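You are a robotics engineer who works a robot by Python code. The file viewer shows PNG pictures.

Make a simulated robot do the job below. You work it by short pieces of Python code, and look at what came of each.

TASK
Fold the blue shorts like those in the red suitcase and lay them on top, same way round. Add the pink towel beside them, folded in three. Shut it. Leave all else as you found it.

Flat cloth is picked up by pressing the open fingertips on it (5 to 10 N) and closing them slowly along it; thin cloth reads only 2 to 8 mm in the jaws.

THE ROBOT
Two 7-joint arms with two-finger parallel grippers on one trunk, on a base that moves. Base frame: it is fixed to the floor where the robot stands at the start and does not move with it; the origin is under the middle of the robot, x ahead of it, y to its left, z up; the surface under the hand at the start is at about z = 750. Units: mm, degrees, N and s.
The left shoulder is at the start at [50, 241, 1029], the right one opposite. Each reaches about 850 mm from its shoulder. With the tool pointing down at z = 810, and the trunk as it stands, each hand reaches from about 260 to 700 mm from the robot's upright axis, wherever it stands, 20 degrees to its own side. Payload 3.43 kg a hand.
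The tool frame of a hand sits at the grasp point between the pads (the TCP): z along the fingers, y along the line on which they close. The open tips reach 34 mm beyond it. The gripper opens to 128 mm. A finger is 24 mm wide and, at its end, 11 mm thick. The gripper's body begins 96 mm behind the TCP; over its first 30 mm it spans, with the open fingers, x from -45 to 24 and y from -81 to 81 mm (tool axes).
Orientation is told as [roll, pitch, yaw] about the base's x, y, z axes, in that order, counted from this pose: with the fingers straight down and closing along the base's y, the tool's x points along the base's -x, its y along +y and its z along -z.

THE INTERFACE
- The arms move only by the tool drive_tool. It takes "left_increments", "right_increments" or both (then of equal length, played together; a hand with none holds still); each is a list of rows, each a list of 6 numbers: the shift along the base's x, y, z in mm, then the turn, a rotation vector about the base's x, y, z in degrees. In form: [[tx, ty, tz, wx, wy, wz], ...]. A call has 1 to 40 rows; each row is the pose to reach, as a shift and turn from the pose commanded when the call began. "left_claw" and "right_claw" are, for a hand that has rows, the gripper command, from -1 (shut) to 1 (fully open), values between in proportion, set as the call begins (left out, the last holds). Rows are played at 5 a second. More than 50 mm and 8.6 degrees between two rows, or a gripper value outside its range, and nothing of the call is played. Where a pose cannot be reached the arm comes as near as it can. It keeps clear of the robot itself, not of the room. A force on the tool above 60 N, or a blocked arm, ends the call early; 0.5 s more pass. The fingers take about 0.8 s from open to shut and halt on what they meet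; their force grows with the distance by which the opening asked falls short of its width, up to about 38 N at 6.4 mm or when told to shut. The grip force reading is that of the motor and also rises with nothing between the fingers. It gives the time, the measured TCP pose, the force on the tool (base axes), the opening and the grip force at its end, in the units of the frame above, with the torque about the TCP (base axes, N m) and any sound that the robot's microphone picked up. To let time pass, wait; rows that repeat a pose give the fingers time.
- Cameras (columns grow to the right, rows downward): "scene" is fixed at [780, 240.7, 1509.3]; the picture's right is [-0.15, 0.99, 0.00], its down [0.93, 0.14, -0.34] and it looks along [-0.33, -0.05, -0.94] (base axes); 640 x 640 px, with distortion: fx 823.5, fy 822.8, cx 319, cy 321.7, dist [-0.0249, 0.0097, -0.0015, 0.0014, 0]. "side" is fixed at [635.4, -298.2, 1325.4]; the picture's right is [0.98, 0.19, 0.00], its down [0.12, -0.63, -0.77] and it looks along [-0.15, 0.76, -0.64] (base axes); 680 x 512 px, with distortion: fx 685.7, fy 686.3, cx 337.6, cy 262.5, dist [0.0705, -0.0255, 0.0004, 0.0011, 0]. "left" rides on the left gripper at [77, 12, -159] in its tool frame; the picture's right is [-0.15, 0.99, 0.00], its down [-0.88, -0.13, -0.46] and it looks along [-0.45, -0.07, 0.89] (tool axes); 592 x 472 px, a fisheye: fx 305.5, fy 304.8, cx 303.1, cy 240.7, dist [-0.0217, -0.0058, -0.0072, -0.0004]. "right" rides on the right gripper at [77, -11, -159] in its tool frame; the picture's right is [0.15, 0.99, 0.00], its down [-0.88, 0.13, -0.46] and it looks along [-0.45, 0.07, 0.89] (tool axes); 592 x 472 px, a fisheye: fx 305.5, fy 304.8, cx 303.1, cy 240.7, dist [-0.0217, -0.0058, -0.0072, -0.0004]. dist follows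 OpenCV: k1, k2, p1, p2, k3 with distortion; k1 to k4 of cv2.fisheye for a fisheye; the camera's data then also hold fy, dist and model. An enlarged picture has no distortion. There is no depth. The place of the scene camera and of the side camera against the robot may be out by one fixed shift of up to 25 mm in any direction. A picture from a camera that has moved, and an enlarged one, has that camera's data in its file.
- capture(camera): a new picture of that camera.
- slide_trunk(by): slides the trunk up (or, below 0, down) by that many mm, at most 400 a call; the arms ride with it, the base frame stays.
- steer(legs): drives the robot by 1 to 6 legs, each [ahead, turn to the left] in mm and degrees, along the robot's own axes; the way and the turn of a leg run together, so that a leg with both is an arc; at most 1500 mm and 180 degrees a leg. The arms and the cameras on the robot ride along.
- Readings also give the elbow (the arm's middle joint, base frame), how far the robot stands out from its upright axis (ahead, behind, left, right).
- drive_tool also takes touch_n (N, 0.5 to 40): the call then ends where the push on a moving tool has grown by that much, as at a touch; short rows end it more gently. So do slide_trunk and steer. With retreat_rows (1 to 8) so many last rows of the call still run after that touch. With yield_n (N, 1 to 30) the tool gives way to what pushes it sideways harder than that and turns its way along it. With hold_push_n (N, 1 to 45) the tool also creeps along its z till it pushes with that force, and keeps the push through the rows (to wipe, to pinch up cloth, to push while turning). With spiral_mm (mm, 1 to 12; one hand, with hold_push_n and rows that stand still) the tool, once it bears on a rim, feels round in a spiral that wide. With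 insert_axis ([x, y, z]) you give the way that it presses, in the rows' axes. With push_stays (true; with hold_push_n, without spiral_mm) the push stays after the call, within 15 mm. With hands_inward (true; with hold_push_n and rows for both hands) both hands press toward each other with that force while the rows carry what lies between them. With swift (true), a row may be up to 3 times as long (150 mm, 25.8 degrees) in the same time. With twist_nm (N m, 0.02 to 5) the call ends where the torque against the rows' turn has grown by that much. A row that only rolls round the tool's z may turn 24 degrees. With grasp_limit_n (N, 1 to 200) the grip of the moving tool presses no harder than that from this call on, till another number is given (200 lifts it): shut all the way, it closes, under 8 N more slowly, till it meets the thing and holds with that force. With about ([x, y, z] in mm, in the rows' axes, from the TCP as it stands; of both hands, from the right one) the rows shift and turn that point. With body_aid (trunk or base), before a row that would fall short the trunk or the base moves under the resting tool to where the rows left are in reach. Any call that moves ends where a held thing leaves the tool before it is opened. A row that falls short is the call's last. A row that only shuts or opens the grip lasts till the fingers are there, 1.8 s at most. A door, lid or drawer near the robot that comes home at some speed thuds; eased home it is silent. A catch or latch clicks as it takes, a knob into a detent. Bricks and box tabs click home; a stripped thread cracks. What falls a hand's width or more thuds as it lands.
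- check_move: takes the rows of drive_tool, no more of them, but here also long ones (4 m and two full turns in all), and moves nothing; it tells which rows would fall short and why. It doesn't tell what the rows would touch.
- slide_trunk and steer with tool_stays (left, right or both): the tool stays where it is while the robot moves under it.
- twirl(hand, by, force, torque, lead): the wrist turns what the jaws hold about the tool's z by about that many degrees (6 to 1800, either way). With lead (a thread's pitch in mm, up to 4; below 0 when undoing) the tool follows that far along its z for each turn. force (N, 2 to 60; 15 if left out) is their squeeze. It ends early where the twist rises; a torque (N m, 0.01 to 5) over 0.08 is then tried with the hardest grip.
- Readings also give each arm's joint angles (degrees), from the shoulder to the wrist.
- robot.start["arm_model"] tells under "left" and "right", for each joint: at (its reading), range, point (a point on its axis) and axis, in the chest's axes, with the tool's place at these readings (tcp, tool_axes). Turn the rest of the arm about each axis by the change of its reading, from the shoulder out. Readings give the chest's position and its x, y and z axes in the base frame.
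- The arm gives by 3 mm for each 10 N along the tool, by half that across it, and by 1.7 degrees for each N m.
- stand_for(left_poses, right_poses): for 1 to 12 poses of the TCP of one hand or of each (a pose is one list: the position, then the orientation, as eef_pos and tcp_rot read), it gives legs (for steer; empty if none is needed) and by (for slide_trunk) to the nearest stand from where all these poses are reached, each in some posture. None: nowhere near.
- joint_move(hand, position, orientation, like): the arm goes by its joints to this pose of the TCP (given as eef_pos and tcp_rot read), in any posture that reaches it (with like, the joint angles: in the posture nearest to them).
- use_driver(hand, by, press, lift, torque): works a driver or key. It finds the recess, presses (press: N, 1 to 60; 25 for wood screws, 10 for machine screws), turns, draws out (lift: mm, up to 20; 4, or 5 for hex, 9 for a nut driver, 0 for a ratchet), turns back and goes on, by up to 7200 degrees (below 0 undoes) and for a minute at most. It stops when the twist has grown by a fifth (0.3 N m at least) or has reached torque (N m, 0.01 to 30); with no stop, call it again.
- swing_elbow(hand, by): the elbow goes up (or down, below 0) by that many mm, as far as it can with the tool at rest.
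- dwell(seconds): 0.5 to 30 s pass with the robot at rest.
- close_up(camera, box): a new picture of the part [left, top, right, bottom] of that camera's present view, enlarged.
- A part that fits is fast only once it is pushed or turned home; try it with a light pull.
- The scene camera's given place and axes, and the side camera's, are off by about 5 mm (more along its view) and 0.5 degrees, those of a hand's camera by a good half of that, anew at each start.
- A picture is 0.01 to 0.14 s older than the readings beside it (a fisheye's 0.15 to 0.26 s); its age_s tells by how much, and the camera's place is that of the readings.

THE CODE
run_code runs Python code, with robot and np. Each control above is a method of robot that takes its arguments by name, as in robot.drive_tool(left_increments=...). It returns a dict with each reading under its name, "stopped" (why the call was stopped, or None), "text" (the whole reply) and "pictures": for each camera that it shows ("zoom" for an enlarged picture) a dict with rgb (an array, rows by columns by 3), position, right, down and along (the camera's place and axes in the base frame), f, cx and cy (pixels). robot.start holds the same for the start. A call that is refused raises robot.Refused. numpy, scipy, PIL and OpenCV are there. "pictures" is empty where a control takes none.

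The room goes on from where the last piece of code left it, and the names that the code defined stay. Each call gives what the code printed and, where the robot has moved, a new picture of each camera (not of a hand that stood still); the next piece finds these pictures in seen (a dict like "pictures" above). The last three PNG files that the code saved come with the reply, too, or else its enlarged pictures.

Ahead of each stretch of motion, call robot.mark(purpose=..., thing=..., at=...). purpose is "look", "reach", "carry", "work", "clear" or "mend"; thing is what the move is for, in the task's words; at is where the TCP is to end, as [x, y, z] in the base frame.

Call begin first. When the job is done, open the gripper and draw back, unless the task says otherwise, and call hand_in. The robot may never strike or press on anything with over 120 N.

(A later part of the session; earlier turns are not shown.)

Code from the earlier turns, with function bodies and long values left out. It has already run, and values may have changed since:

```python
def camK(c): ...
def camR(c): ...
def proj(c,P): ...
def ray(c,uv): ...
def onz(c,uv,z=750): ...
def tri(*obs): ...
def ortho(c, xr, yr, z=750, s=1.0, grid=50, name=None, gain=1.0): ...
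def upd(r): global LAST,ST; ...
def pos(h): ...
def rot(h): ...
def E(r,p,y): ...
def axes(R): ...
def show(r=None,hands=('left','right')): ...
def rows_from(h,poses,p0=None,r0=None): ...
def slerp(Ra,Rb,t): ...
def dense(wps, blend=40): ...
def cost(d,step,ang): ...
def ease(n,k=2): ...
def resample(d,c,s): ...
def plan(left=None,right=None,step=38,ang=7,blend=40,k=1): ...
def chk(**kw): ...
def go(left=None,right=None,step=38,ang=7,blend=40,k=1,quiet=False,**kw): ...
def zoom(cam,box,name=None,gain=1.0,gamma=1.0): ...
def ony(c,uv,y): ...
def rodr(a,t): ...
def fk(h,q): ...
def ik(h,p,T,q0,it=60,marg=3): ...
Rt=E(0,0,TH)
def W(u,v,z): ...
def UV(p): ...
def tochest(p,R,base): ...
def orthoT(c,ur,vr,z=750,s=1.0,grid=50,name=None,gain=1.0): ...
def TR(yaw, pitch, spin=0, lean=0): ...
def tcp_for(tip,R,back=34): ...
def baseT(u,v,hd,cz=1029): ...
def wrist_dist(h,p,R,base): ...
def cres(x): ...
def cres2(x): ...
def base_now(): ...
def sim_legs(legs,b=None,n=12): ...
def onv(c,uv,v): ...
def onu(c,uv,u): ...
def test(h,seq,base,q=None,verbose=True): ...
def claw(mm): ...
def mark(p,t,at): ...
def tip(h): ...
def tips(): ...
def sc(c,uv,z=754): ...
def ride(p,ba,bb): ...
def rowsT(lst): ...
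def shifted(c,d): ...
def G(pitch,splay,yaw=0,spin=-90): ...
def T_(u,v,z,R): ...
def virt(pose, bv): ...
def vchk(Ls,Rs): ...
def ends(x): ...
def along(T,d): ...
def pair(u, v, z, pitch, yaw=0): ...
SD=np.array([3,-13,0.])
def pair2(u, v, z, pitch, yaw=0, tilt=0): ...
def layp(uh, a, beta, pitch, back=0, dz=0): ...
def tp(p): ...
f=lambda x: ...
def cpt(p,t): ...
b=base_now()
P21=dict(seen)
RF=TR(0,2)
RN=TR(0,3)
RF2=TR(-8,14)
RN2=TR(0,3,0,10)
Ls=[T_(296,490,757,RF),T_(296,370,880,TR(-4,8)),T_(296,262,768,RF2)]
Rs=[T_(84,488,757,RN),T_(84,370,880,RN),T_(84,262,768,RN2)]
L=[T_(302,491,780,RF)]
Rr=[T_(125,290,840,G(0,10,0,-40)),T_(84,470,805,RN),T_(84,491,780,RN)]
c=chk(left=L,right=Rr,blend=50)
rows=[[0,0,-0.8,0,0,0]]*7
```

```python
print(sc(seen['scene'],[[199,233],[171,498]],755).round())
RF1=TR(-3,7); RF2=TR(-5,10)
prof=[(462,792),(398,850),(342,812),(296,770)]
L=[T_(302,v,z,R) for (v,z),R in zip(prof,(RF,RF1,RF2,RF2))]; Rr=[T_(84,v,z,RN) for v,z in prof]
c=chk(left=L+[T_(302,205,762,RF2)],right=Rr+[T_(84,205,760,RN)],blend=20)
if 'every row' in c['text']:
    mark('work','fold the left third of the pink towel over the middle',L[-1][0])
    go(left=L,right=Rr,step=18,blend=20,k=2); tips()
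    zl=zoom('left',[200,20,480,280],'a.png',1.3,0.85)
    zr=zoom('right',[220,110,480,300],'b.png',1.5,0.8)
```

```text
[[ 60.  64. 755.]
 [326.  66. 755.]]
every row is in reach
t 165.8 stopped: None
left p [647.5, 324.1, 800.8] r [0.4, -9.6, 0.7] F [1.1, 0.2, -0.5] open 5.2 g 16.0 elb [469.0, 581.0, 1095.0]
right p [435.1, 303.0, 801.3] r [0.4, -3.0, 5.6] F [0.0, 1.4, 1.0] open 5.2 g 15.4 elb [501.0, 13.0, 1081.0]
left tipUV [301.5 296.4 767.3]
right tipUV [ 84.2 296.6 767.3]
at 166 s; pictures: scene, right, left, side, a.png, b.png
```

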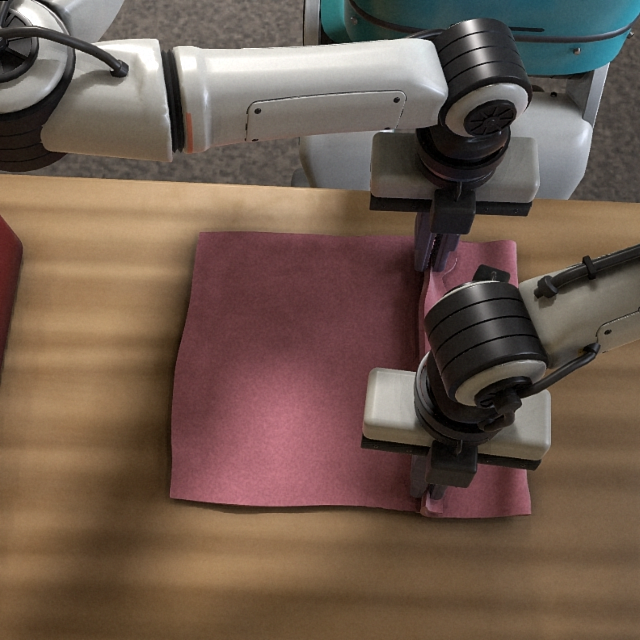

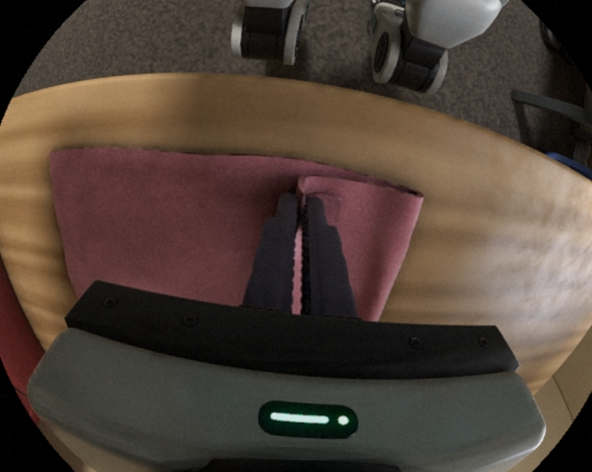

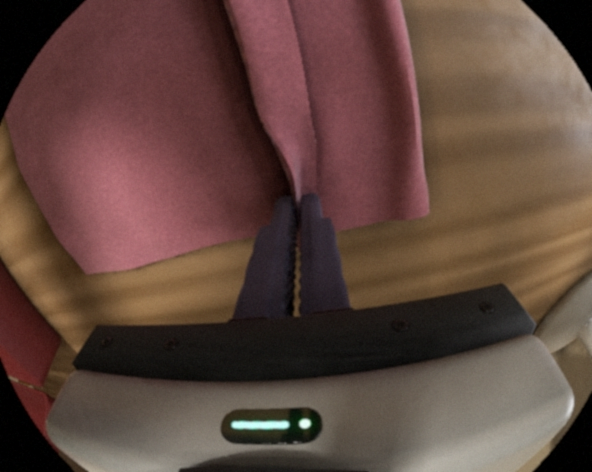

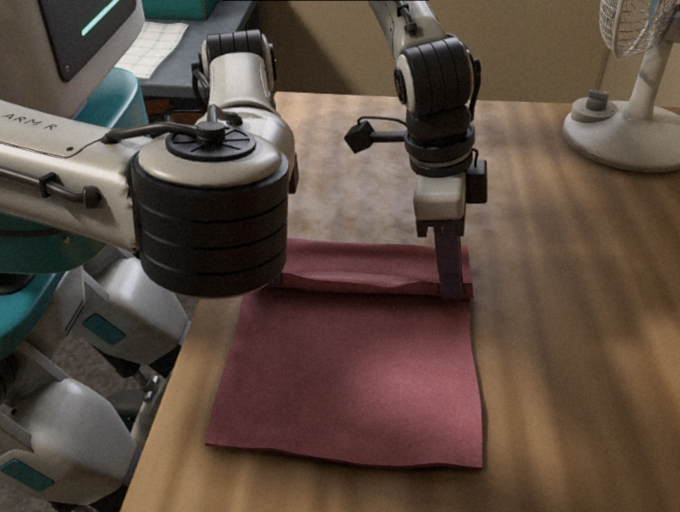

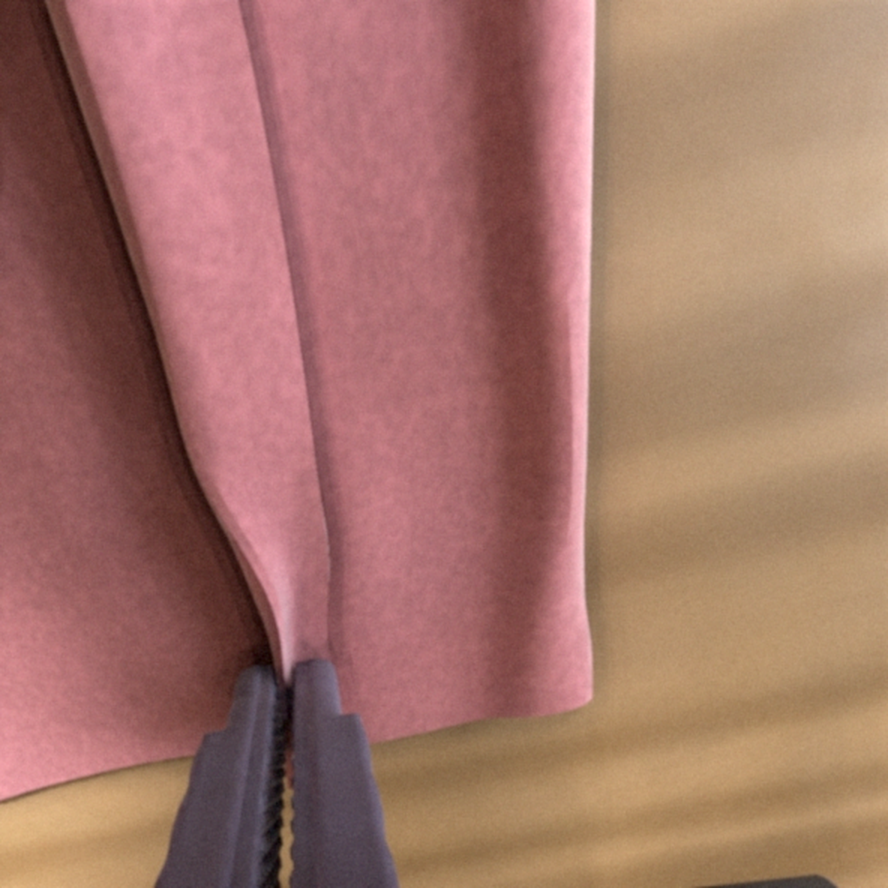

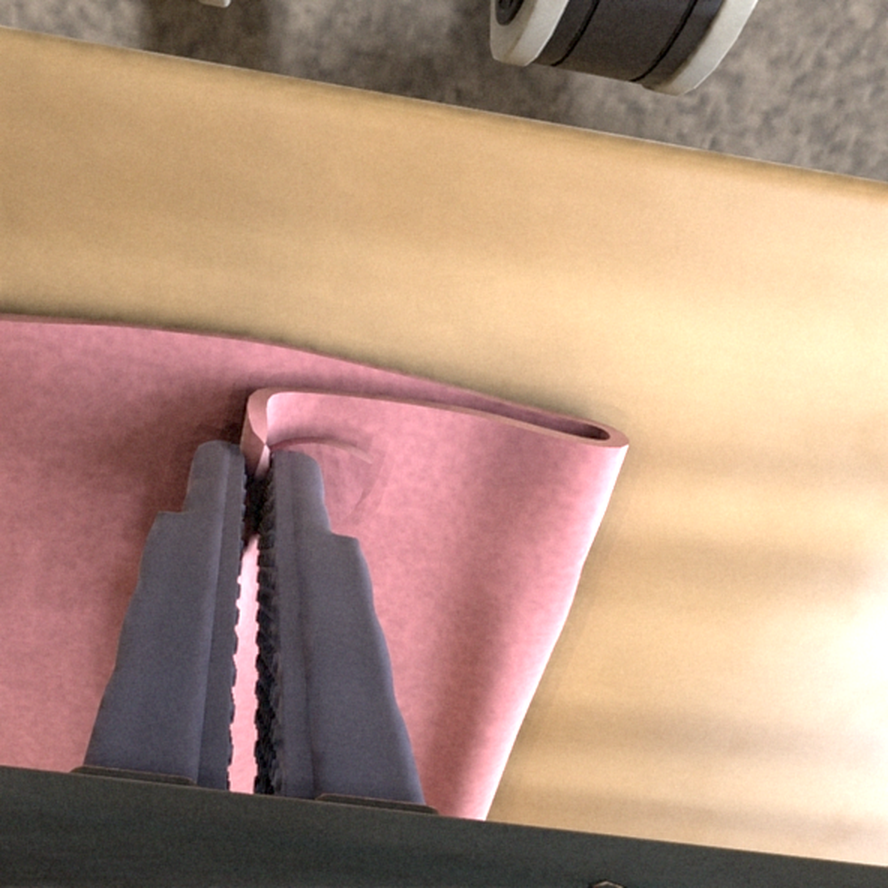

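```python
rw=rowsT([[0,0,2],[0,0,4],[0,0,5],[0,-3,5]])
r=upd(robot.drive_tool(left_increments=rw,right_increments=rw,left_claw=claw(84),right_claw=claw(84),grasp_limit_n=200)); show(); tips()
zl=zoom('left',[200,20,480,280],'a.png',1.3,0.85)
zr=zoom('right',[200,110,460,300],'b.png',1.5,0.8)
```

```text
t 166.9 stopped: None
left p [647.8, 320.7, 805.2] r [0.3, -9.6, 0.3] F [0.5, 0.5, -2.4] open 84.1 g 0.0 elb [469.0, 579.0, 1096.0]
right p [435.7, 299.7, 806.2] r [0.4, -3.1, 5.6] F [0.2, 1.6, 0.0] open 84.1 g 0.1 elb [500.0, 9.0, 1083.0]
left tipUV [301.5 292.9 771.7]
right tipUV [ 84.5 293.3 772.3]
at 167 s; pictures: scene, right, left, side, a.png, b.png
```

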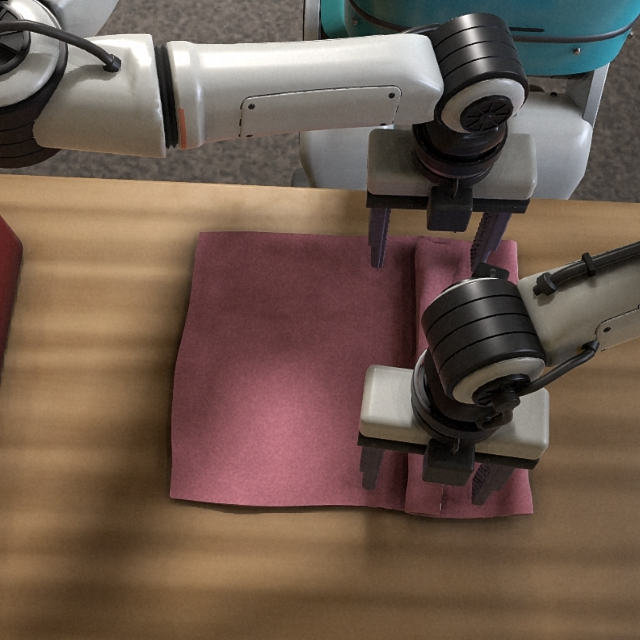

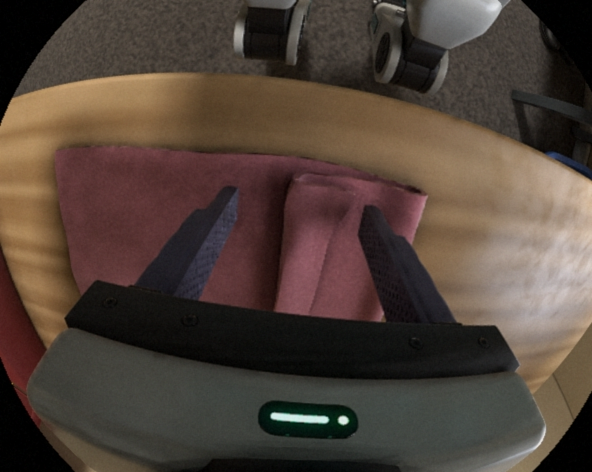

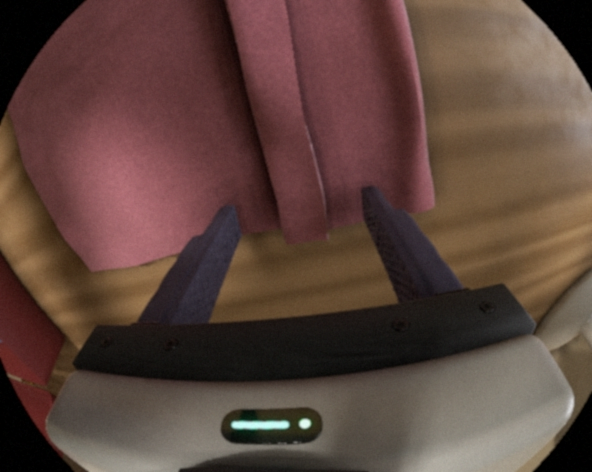

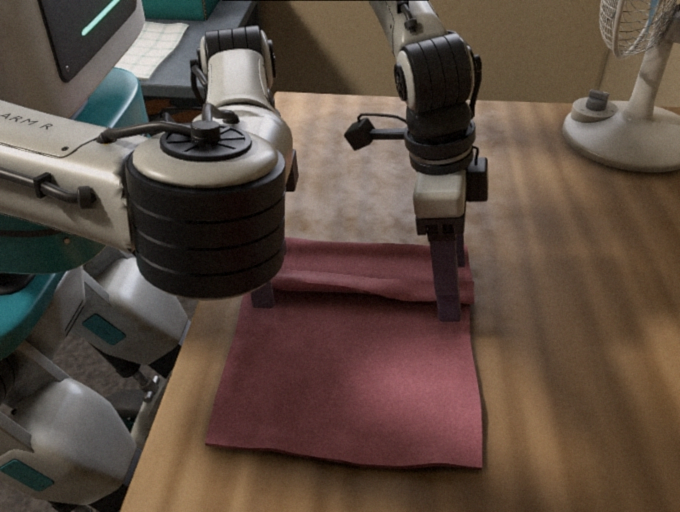

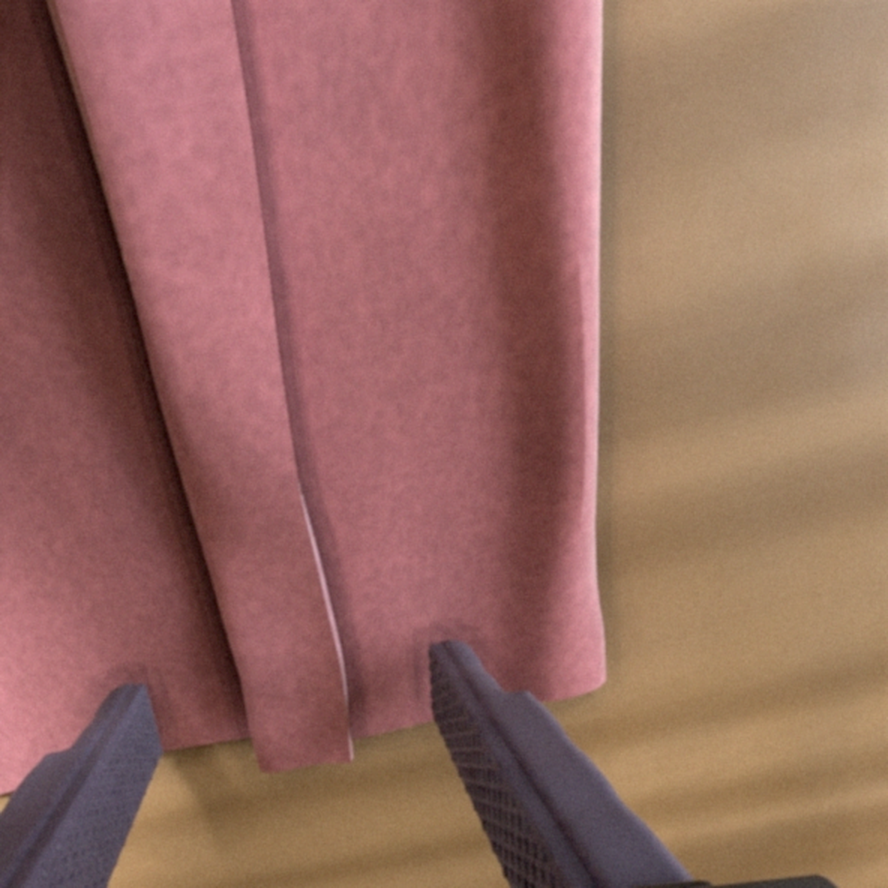

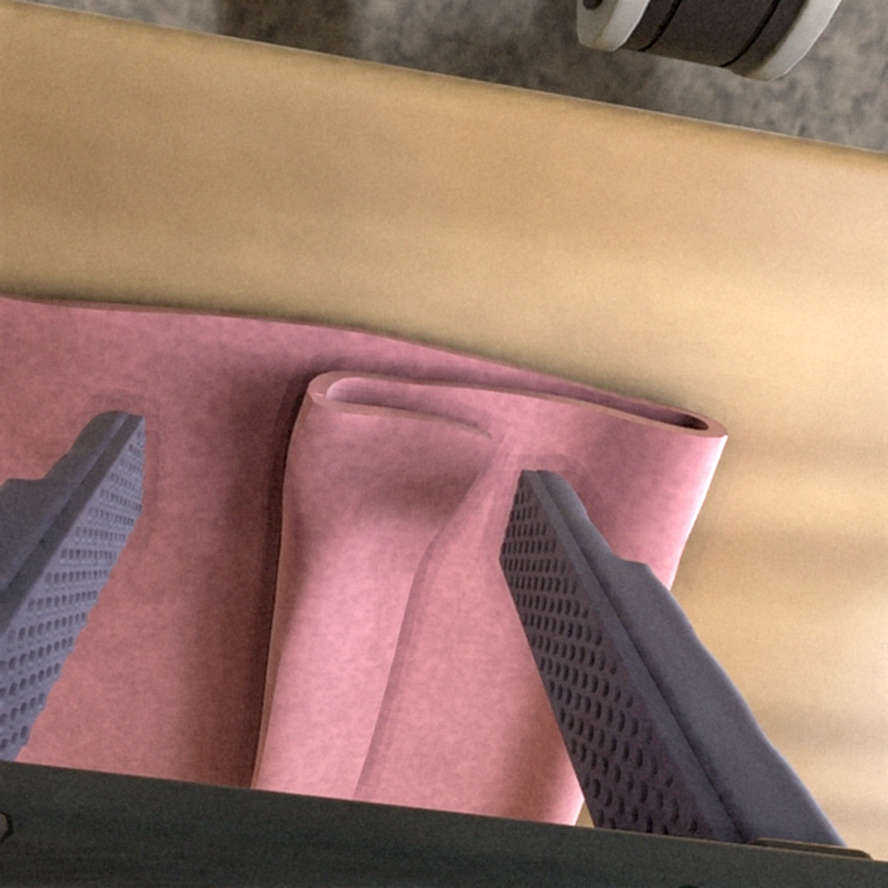

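```python
L=[T_(301,293,762,RF2),T_(301,245,762,RF2)]; Rr=[T_(86,293,760,RN),T_(86,245,760,RN)]
mark('work','smooth out the folded edge of the pink towel',W(301,205,796))
go(left=L,right=Rr,step=9,blend=4); tips()
zl=zoom('left',[200,20,520,280],'a.png',1.3,0.85)
zr=zoom('right',[240,110,500,300],'b.png',1.5,0.8)
```

```text
t 169.2 stopped: None
left p [651.7, 273.4, 795.3] r [-0.1, -10.2, 0.9] F [-0.7, 0.7, -1.9] open 84.1 g 0.1 elb [468.0, 531.0, 1087.0]
right p [441.4, 252.2, 794.3] r [0.0, -3.1, 5.6] F [1.1, 0.3, 0.4] open 84.1 g 0.7 elb [484.0, -40.0, 1079.0]
left tipUV [301.1 245.2 761.8]
right tipUV [ 85.6 245.2 760.3]
at 169 s; pictures: scene, right, left, side, a.png, b.png
```

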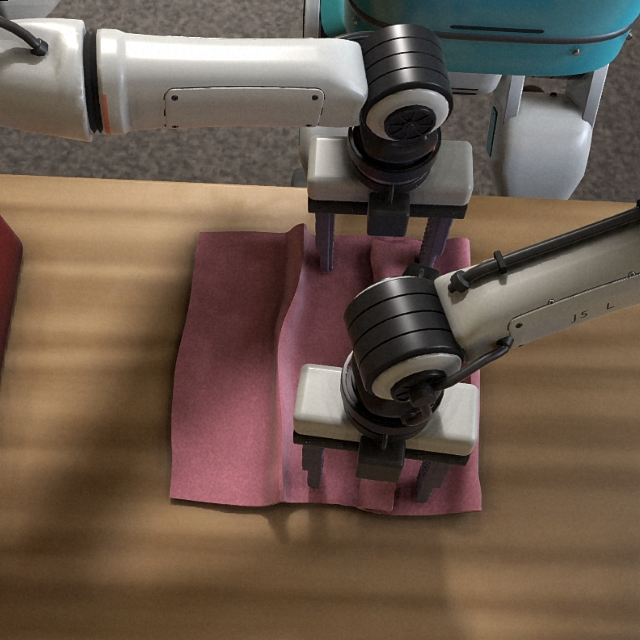

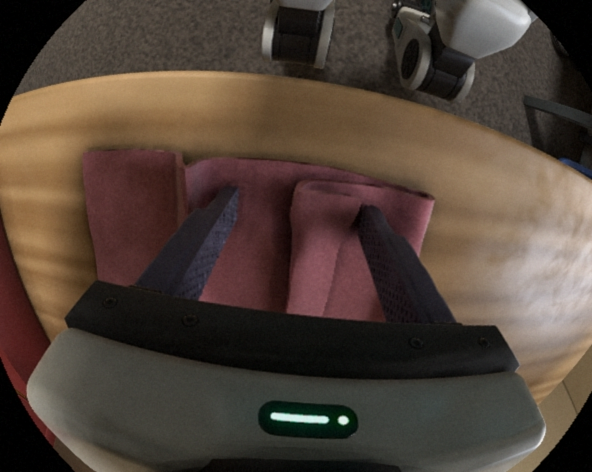

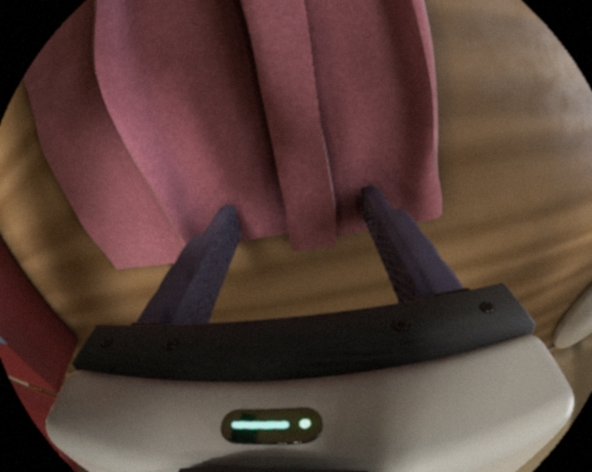

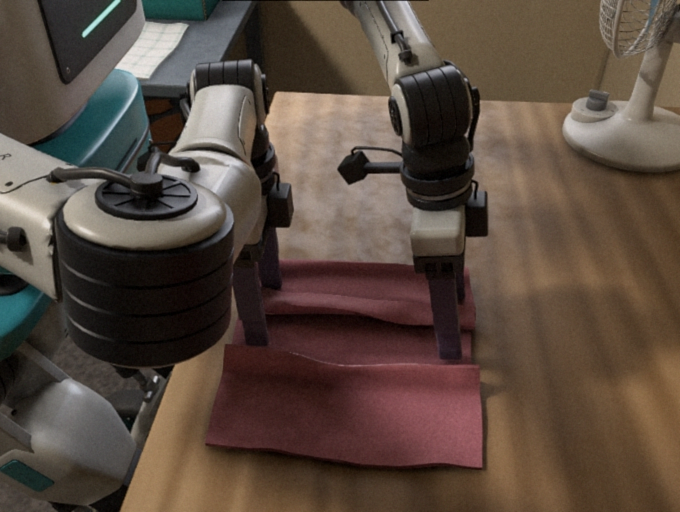

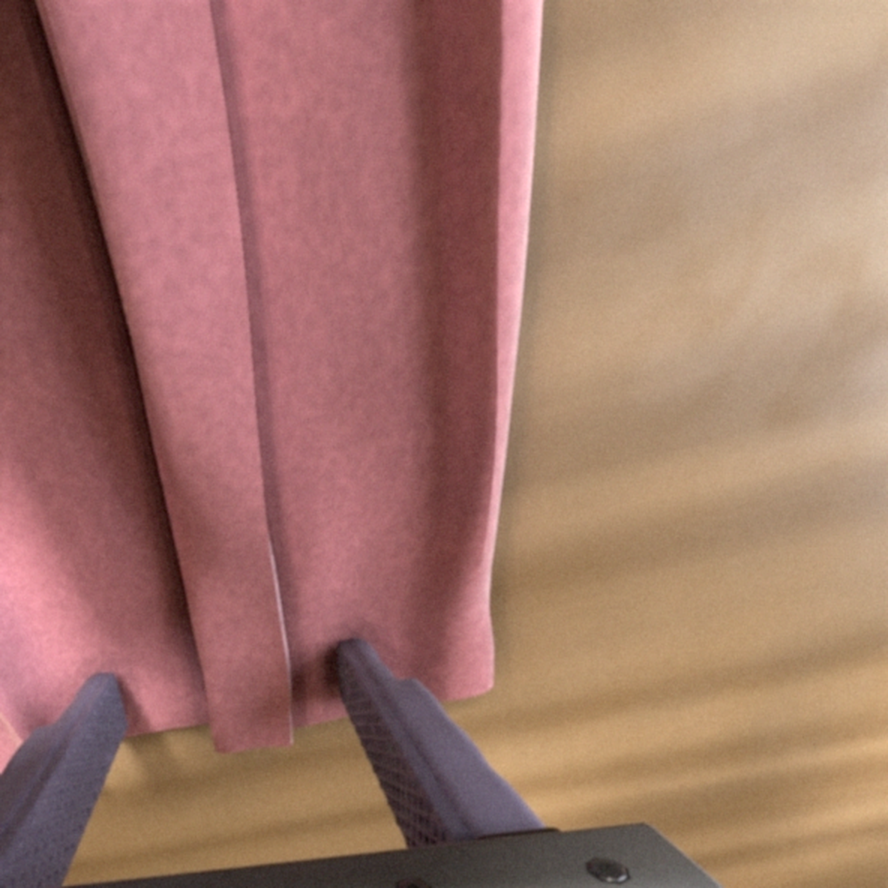

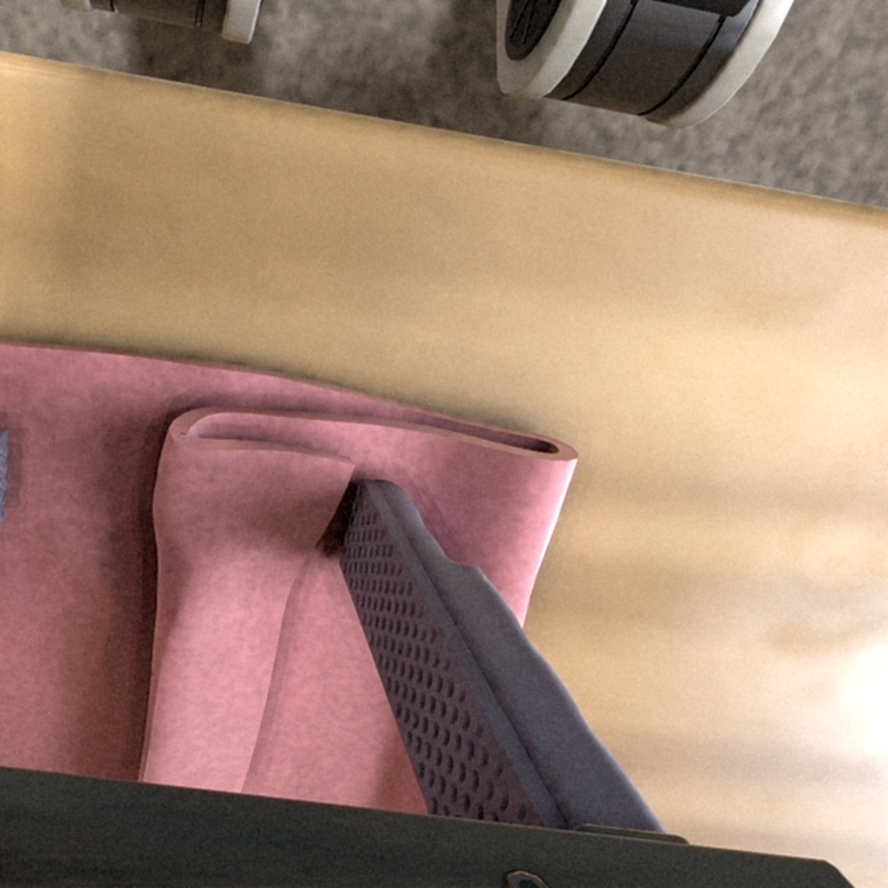

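```python
P23=dict(seen)
zr=zoom('right',[280,165,380,265],'a.png',1.6,0.8)
zl=zoom('left',[270,160,380,270],'b.png',1.3,0.85)
zs=zoom('side',[200,240,500,480],'c.png',1.6,0.8)
print('lip edge near',UV(onz(P23['right'],[[357,197],[340,240],[325,305]],764)).round().tolist(),'lip fold',UV(onz(P23['right'],[[296,187],[290,300]],766)).round().tolist(),'fold',UV(onz(P23['right'],[[434,199]],762)).round().tolist())
print('lip edge far',UV(onz(P23['left'],[[336,240],[326,150],[305,20]],768)).round().tolist(),'lip fold',UV(onz(P23['left'],[[292,248],[245,20]],766)).round().tolist(),'fold',UV(onz(P23['left'],[[441,215],[428,30]],762)).round().tolist())
```

```text
lip edge near [[67.0, 279.0, 764.0], [100.0, 274.0, 764.0], [162.0, 275.0, 764.0]] lip fold [[65.0, 238.0, 766.0], [159.0, 246.0, 766.0]] fold [[59.0, 335.0, 762.0]]
lip edge far [[325.0, 263.0, 768.0], [258.0, 269.0, 768.0], [180.0, 274.0, 768.0]] lip fold [[326.0, 231.0, 766.0], [172.0, 244.0, 766.0]] fold [[326.0, 345.0, 762.0], [194.0, 343.0, 762.0]]
at 169 s; pictures: a.png, b.png, c.png
```

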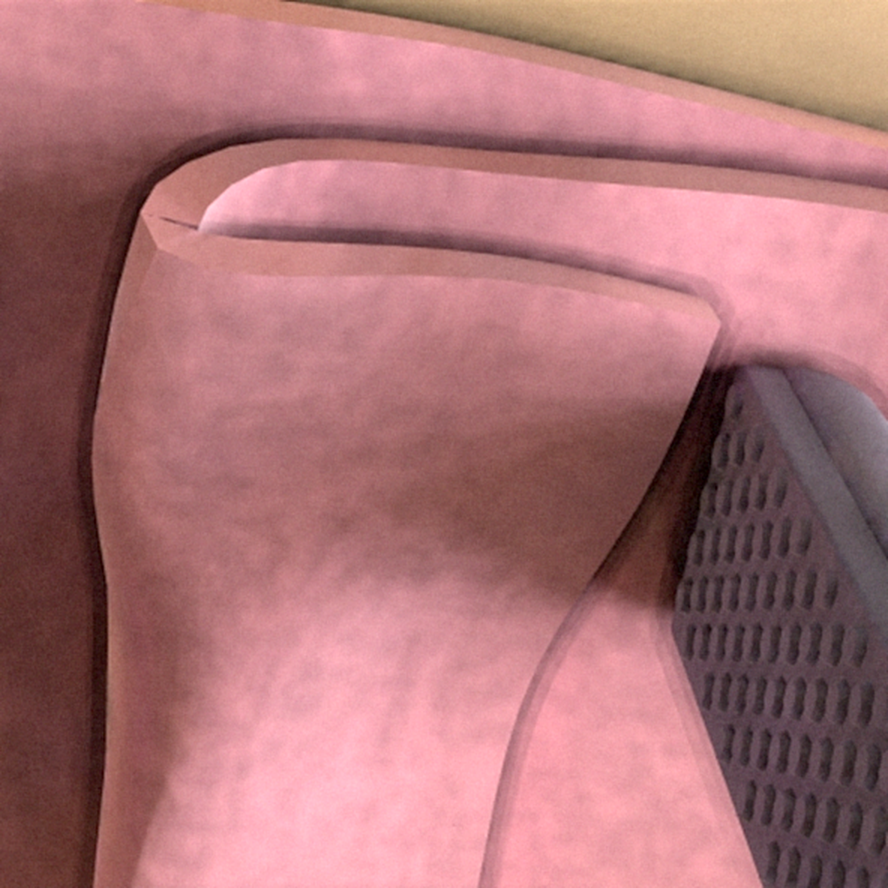

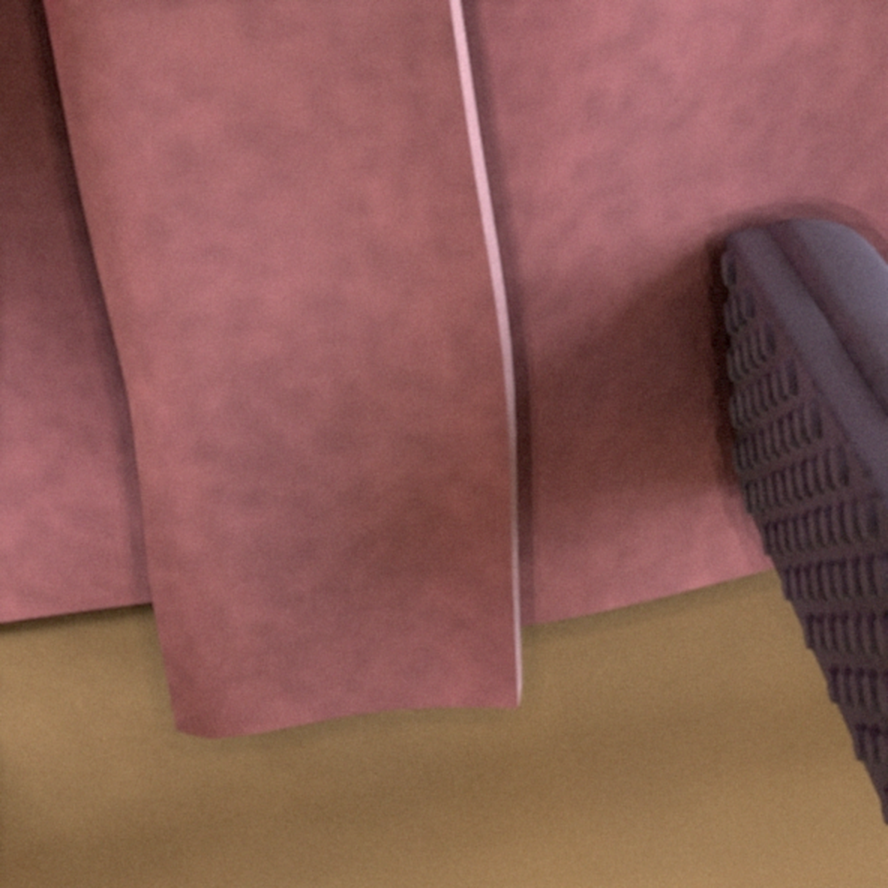

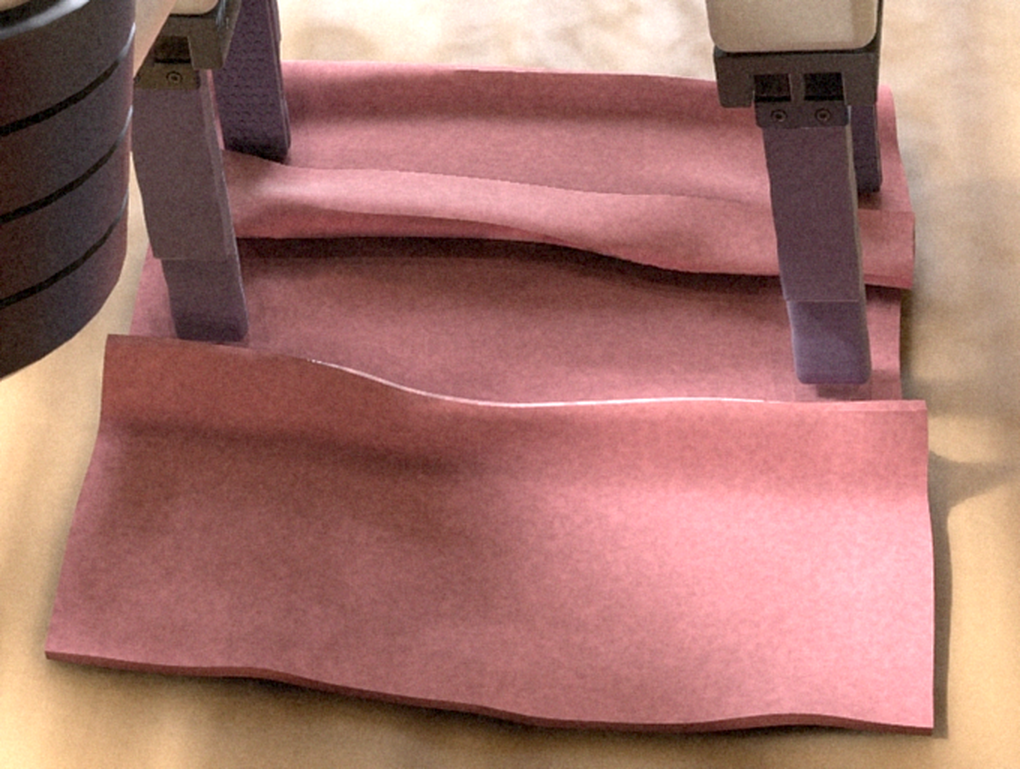

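```python
mark('mend','pull the ridge out of the pink towel',W(301,405,795))
n=10; s_=ease(n,2)[0]; rw=rowsT([[0,160*x,-0.5] for x in s_])
r=upd(robot.drive_tool(left_increments=rw,right_increments=rw)); show(); tips()
P24=dict(seen)
```

```text
t 171.6 stopped: None
left p [635.9, 432.9, 794.5] r [-0.2, -10.2, 0.9] F [-1.2, -1.2, -0.7] open 84.1 g 0.1 elb [445.0, 682.0, 1103.0]
right p [425.5, 411.2, 793.2] r [-0.2, -3.0, 5.6] F [-0.4, -0.8, 1.3] open 84.1 g 0.0 elb [505.0, 128.0, 1072.0]
left tipUV [300.9 405.4 761. ]
right tipUV [ 85.2 404.9 759.2]
at 172 s; pictures: scene, right, left, side
```

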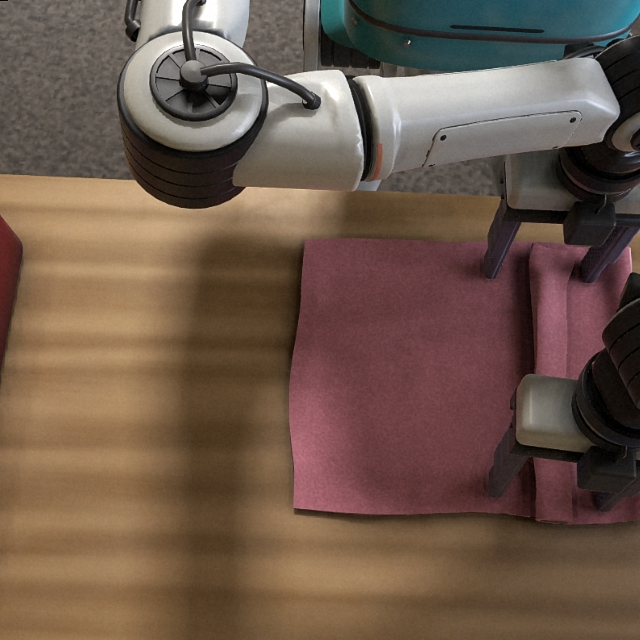

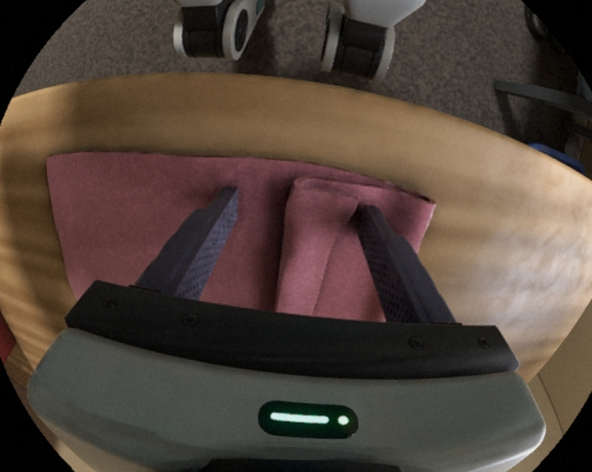

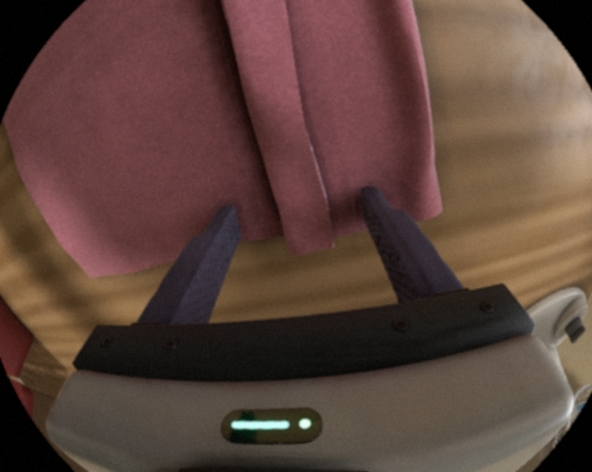

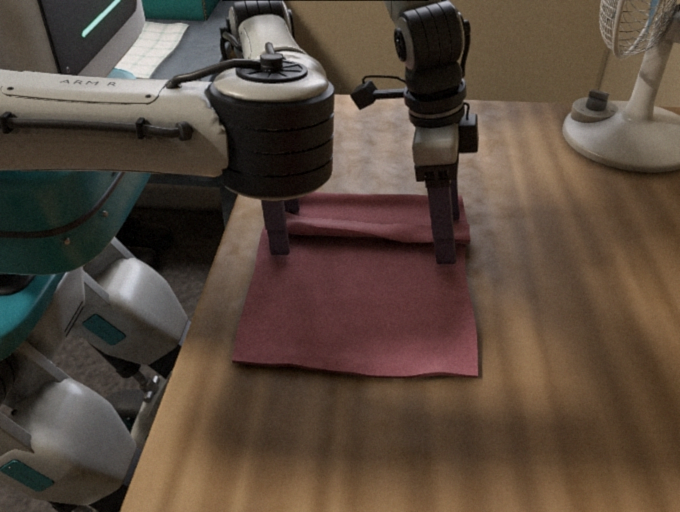

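```python
print('near',UV(onz(P24['right'],[[336,235],[326,262],[433,203]],765)).round().tolist(),'far',UV(onz(P24['left'],[[332,240],[324,190],[441,212]],768)).round().tolist())
mark('work','smooth out the folded edge of the pink towel',W(298,398,795))
go(left=[(pos('left')+Rt.apply([0,6,22]),None)],right=[(pos('right')+Rt.apply([3,6,23]),None)],step=14,quiet=True)
RF2=TR(0,10)
go(left=[T_(299,443,784,RF2),T_(299,443,761,RF2)],right=[T_(106,449,783,RN),T_(106,449,759,RN)],step=9,blend=6,left_claw=-1,right_claw=-1); tips()
```

```text
near [[96.0, 271.0, 765.0], [120.0, 268.0, 765.0], [61.0, 333.0, 765.0]] far [[324.0, 261.0, 768.0], [284.0, 262.0, 768.0], [319.0, 342.0, 768.0]]
t 174.5 stopped: None
left p [630.7, 469.8, 794.4] r [0.1, -10.0, 5.5] F [0.4, -0.1, -1.0] open 0.0 g 27.0 elb [432.0, 709.0, 1106.0]
right p [441.7, 456.7, 792.6] r [0.1, -2.8, 5.5] F [0.7, -0.2, 1.4] open 0.0 g 26.9 elb [497.0, 165.0, 1069.0]
left tipUV [299.3 443.3 760.9]
right tipUV [105.6 448.8 758.6]
at 175 s; pictures: scene, right, left, side
```

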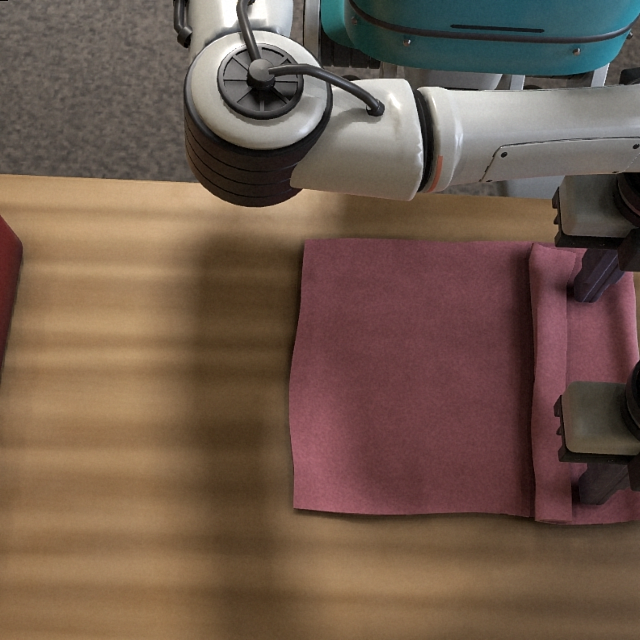

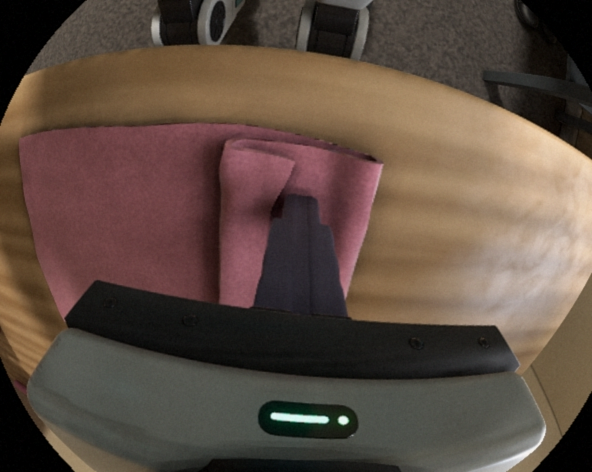

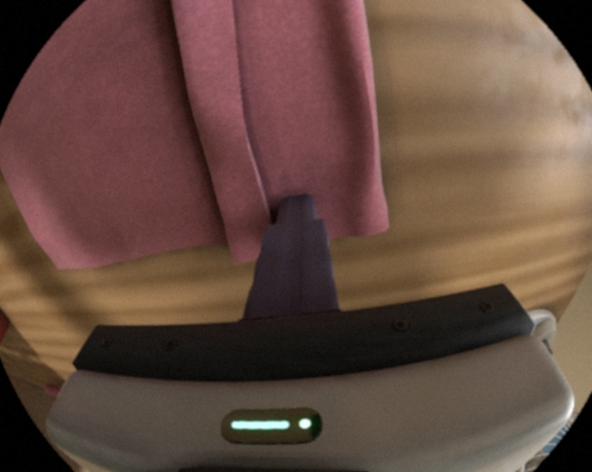

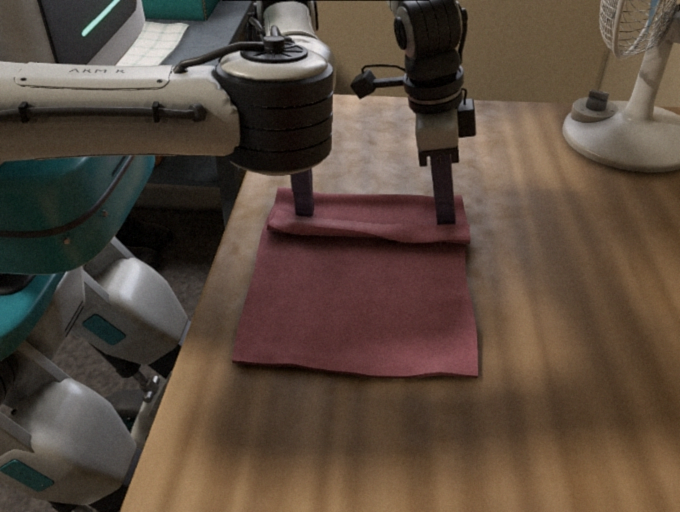

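```python
rw=rowsT([[0,-12,0],[0,-28,0],[0,-42,0],[0,-46,0]])
r=upd(robot.drive_tool(left_increments=rw,right_increments=rw,left_claw=claw(92),right_claw=claw(92))); show(); tips()
```

```text
t 175.8 stopped: None
left p [635.2, 423.8, 794.6] r [0.2, -9.9, 5.5] F [0.8, -0.1, -0.7] open 91.6 g 0.1 elb [449.0, 671.0, 1102.0]
right p [446.0, 411.0, 793.3] r [0.1, -3.0, 5.6] F [-0.2, 1.7, 1.5] open 92.2 g 0.0 elb [506.0, 121.0, 1073.0]
left tipUV [299.2 397.2 761.1]
right tipUV [105.6 402.9 759.3]
at 176 s; pictures: scene, right, left, side
```

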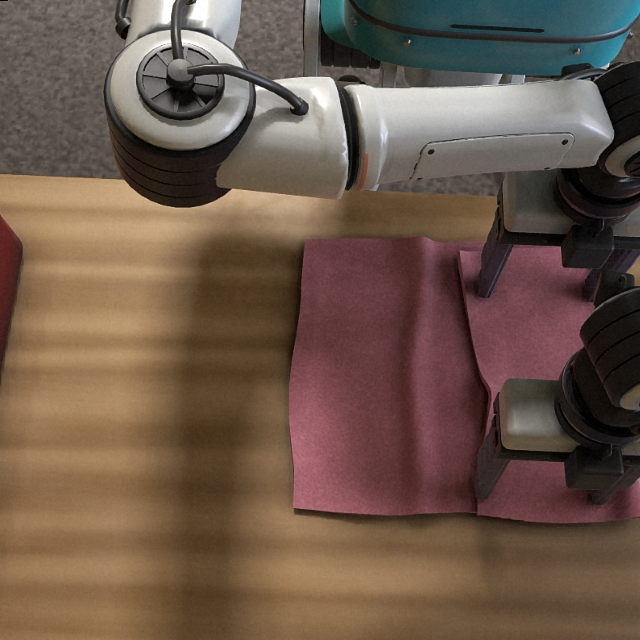

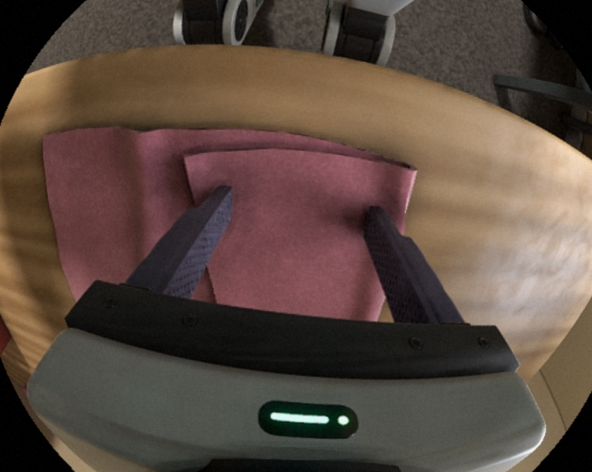

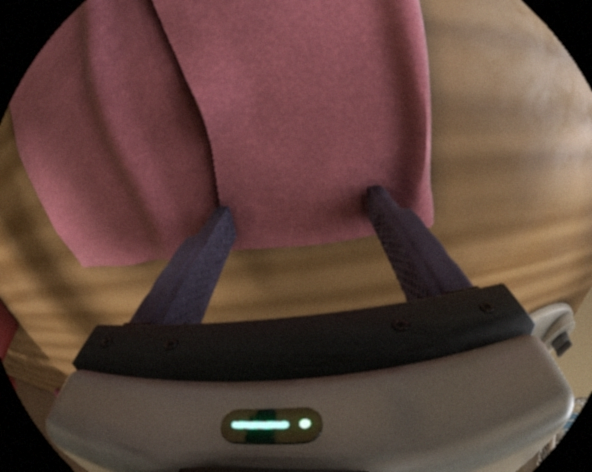

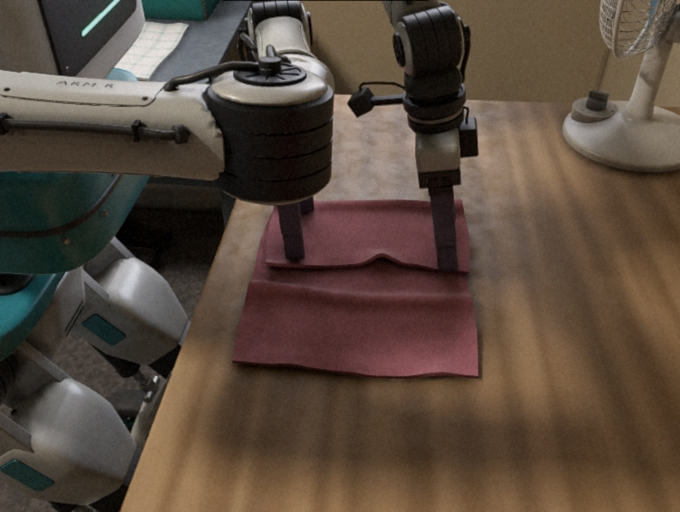

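```python
P25=dict(seen)
print('end',sc(P25['scene'],[[304,240],[302,262],[293,488],[294,509]],755).round().tolist(),'flap edge',sc(P25['scene'],[[459,251],[486,410],[477,513]],760).round().tolist())
print('fold',UV(onz(P25['right'],[[417,171]],762)).round(),UV(onz(P25['left'],[[434,222],[428,50]],762)).round())
RN=TR(0,3); RF=TR(0,3)
L=[T_(295,405,800,RF2),T_(190,440,825,TR(0,5)),T_(95,350,815,RN),T_(84,208,782,RN)]
Rr=[T_(106,392,798,RN),T_(120,240,825,RN),T_(240,185,815,RF),T_(305,214,782,RF)]
pl=plan(left=L,right=Rr,blend=45)
for a,c_ in zip(pl['left_increments'],pl['right_increments']): print(UV(pos('left')+a[:3]).round(),UV(pos('right')+c_[:3]).round())
chk(left=L,right=Rr,blend=45)
prof=[(205,757),(300,850),(420,772),(465,764)]
print(vchk(L+[T_(84,v,z,RN) for v,z in prof],Rr+[T_(305,v,z,TR(0,8)) for v,z in prof]))
test('left',L+[T_(84,v,z,RN) for v,z in prof],b); test('right',Rr+[T_(305,v,z,TR(0,8)) for v,z in prof],b);
```

```text
end [[62.0, 170.0, 755.0], [86.0, 170.0, 755.0], [310.0, 176.0, 755.0], [329.0, 178.0, 755.0]] flap edge [[68.0, 326.0, 760.0], [229.0, 351.0, 760.0], [324.0, 342.0, 760.0]]
fold [[ 62. 473. 762.]] [[321. 493. 762.]
 [197. 485. 762.]]
[291. 401. 813.] [104. 398. 810.]
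[269. 412. 837.] [106. 374. 833.]
[235. 424. 847.] [109. 340. 841.]
[200. 430. 854.] [112. 305. 847.]
[165. 418. 856.] [116. 271. 853.]
[138. 393. 854.] [132. 240. 856.]
[112. 366. 850.] [161. 220. 855.]
[ 95. 334. 845.] [193. 206. 853.]
[ 89. 298. 837.] [226. 194. 848.]
[ 86. 262. 829.] [259. 195. 838.]
[ 84. 226. 820.] [289. 207. 823.]
[ 82. 208. 816.] [303. 214. 816.]
every row is in reach
every row is in reach
left [289. 405. 833.] err 0.0 [  99.   22. -105.   92.   89.  -75.   72.] elbow [ 126.  674. 1122.] wristC [468.  71. -13.]
left [187. 440. 859.] err 0.0 [ 104.   33. -103.  115.   94.  -80.   82.] elbow [  99.  729. 1141.] wristC [386. 105.  15.]
left [ 93. 350. 849.] err 0.1 [ 103.   15. -100.  120.   95.  -79.  104.] elbow [ 131.  640. 1145.] wristC [302.  13.   6.]
left [ 82. 208. 816.] err 0.2 [  98.  -12. -101.   95.   94.  -78.  106.] elbow [ 129.  496. 1116.] wristC [ 293. -129.  -27.]
left [ 82. 205. 791.] err 0.0 [  96.  -13. -104.   93.   92.  -76.  106.] elbow [ 129.  490. 1103.] wristC [ 293. -132.  -52.]
left [ 82. 300. 884.] err 0.1 [105.   6. -95. 113. 100. -82. 106.] elbow [ 133.  591. 1160.] wristC [292. -37.  41.]
left [ 82. 420. 806.] err 0.1 [ 100.   28. -107.  131.   85.  -76.  104.] elbow [ 114.  707. 1121.] wristC [290.  83. -37.]
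left [ 82. 465. 798.] err 0.1 [ 100.   38. -111.  136.   82.  -75.   99.] elbow [  89.  753. 1117.] wristC [289. 128. -45.]
right [104. 392. 832.] err 0.0 [ 93.   3. -95. 107. -91.  86. -78.] elbow [ 135.   96. 1094.] wristC [312.  55. -11.]
right [118. 240. 859.] err 0.2 [ 96.  34. -93. 126. -89.  87. -89.] elbow [  90.  -60. 1108.] wristC [328. -96.  16.]
right [238. 185. 849.] err 0.1 [  94.   38.  -95.  103.  -90.   86. -115.] elbow [  79.  -77. 1097.] wristC [ 449. -149.    6.]
right [303. 214. 816.] err 0.0 [  91.   26.  -96.   84.  -91.   83. -123.] elbow [ 110.  -24. 1079.] wristC [ 514. -119.  -27.]
right [300. 205. 791.] err 0.1 [  89.   30.  -98.   90.  -98.   77. -119.] elbow [ 101.  -42. 1070.] wristC [ 491. -129.  -54.]
right [300. 300. 884.] err 0.0 [  97.   15.  -92.   82.  -91.   87. -114.] elbow [ 127.   34. 1113.] wristC [489. -34.  38.]
right [300. 420. 806.] err 0.2 [  89.   -7.  -96.   60.  -96.   81. -112.] elbow [ 131.  154. 1070.] wristC [487.  86. -40.]
right [300. 465. 798.] err 0.1 [  87.  -17.  -96.   47.  -95.   80. -116.] elbow [ 116.  207. 1062.] wristC [486. 131. -48.]
at 176 s; pictures: scene, side
```

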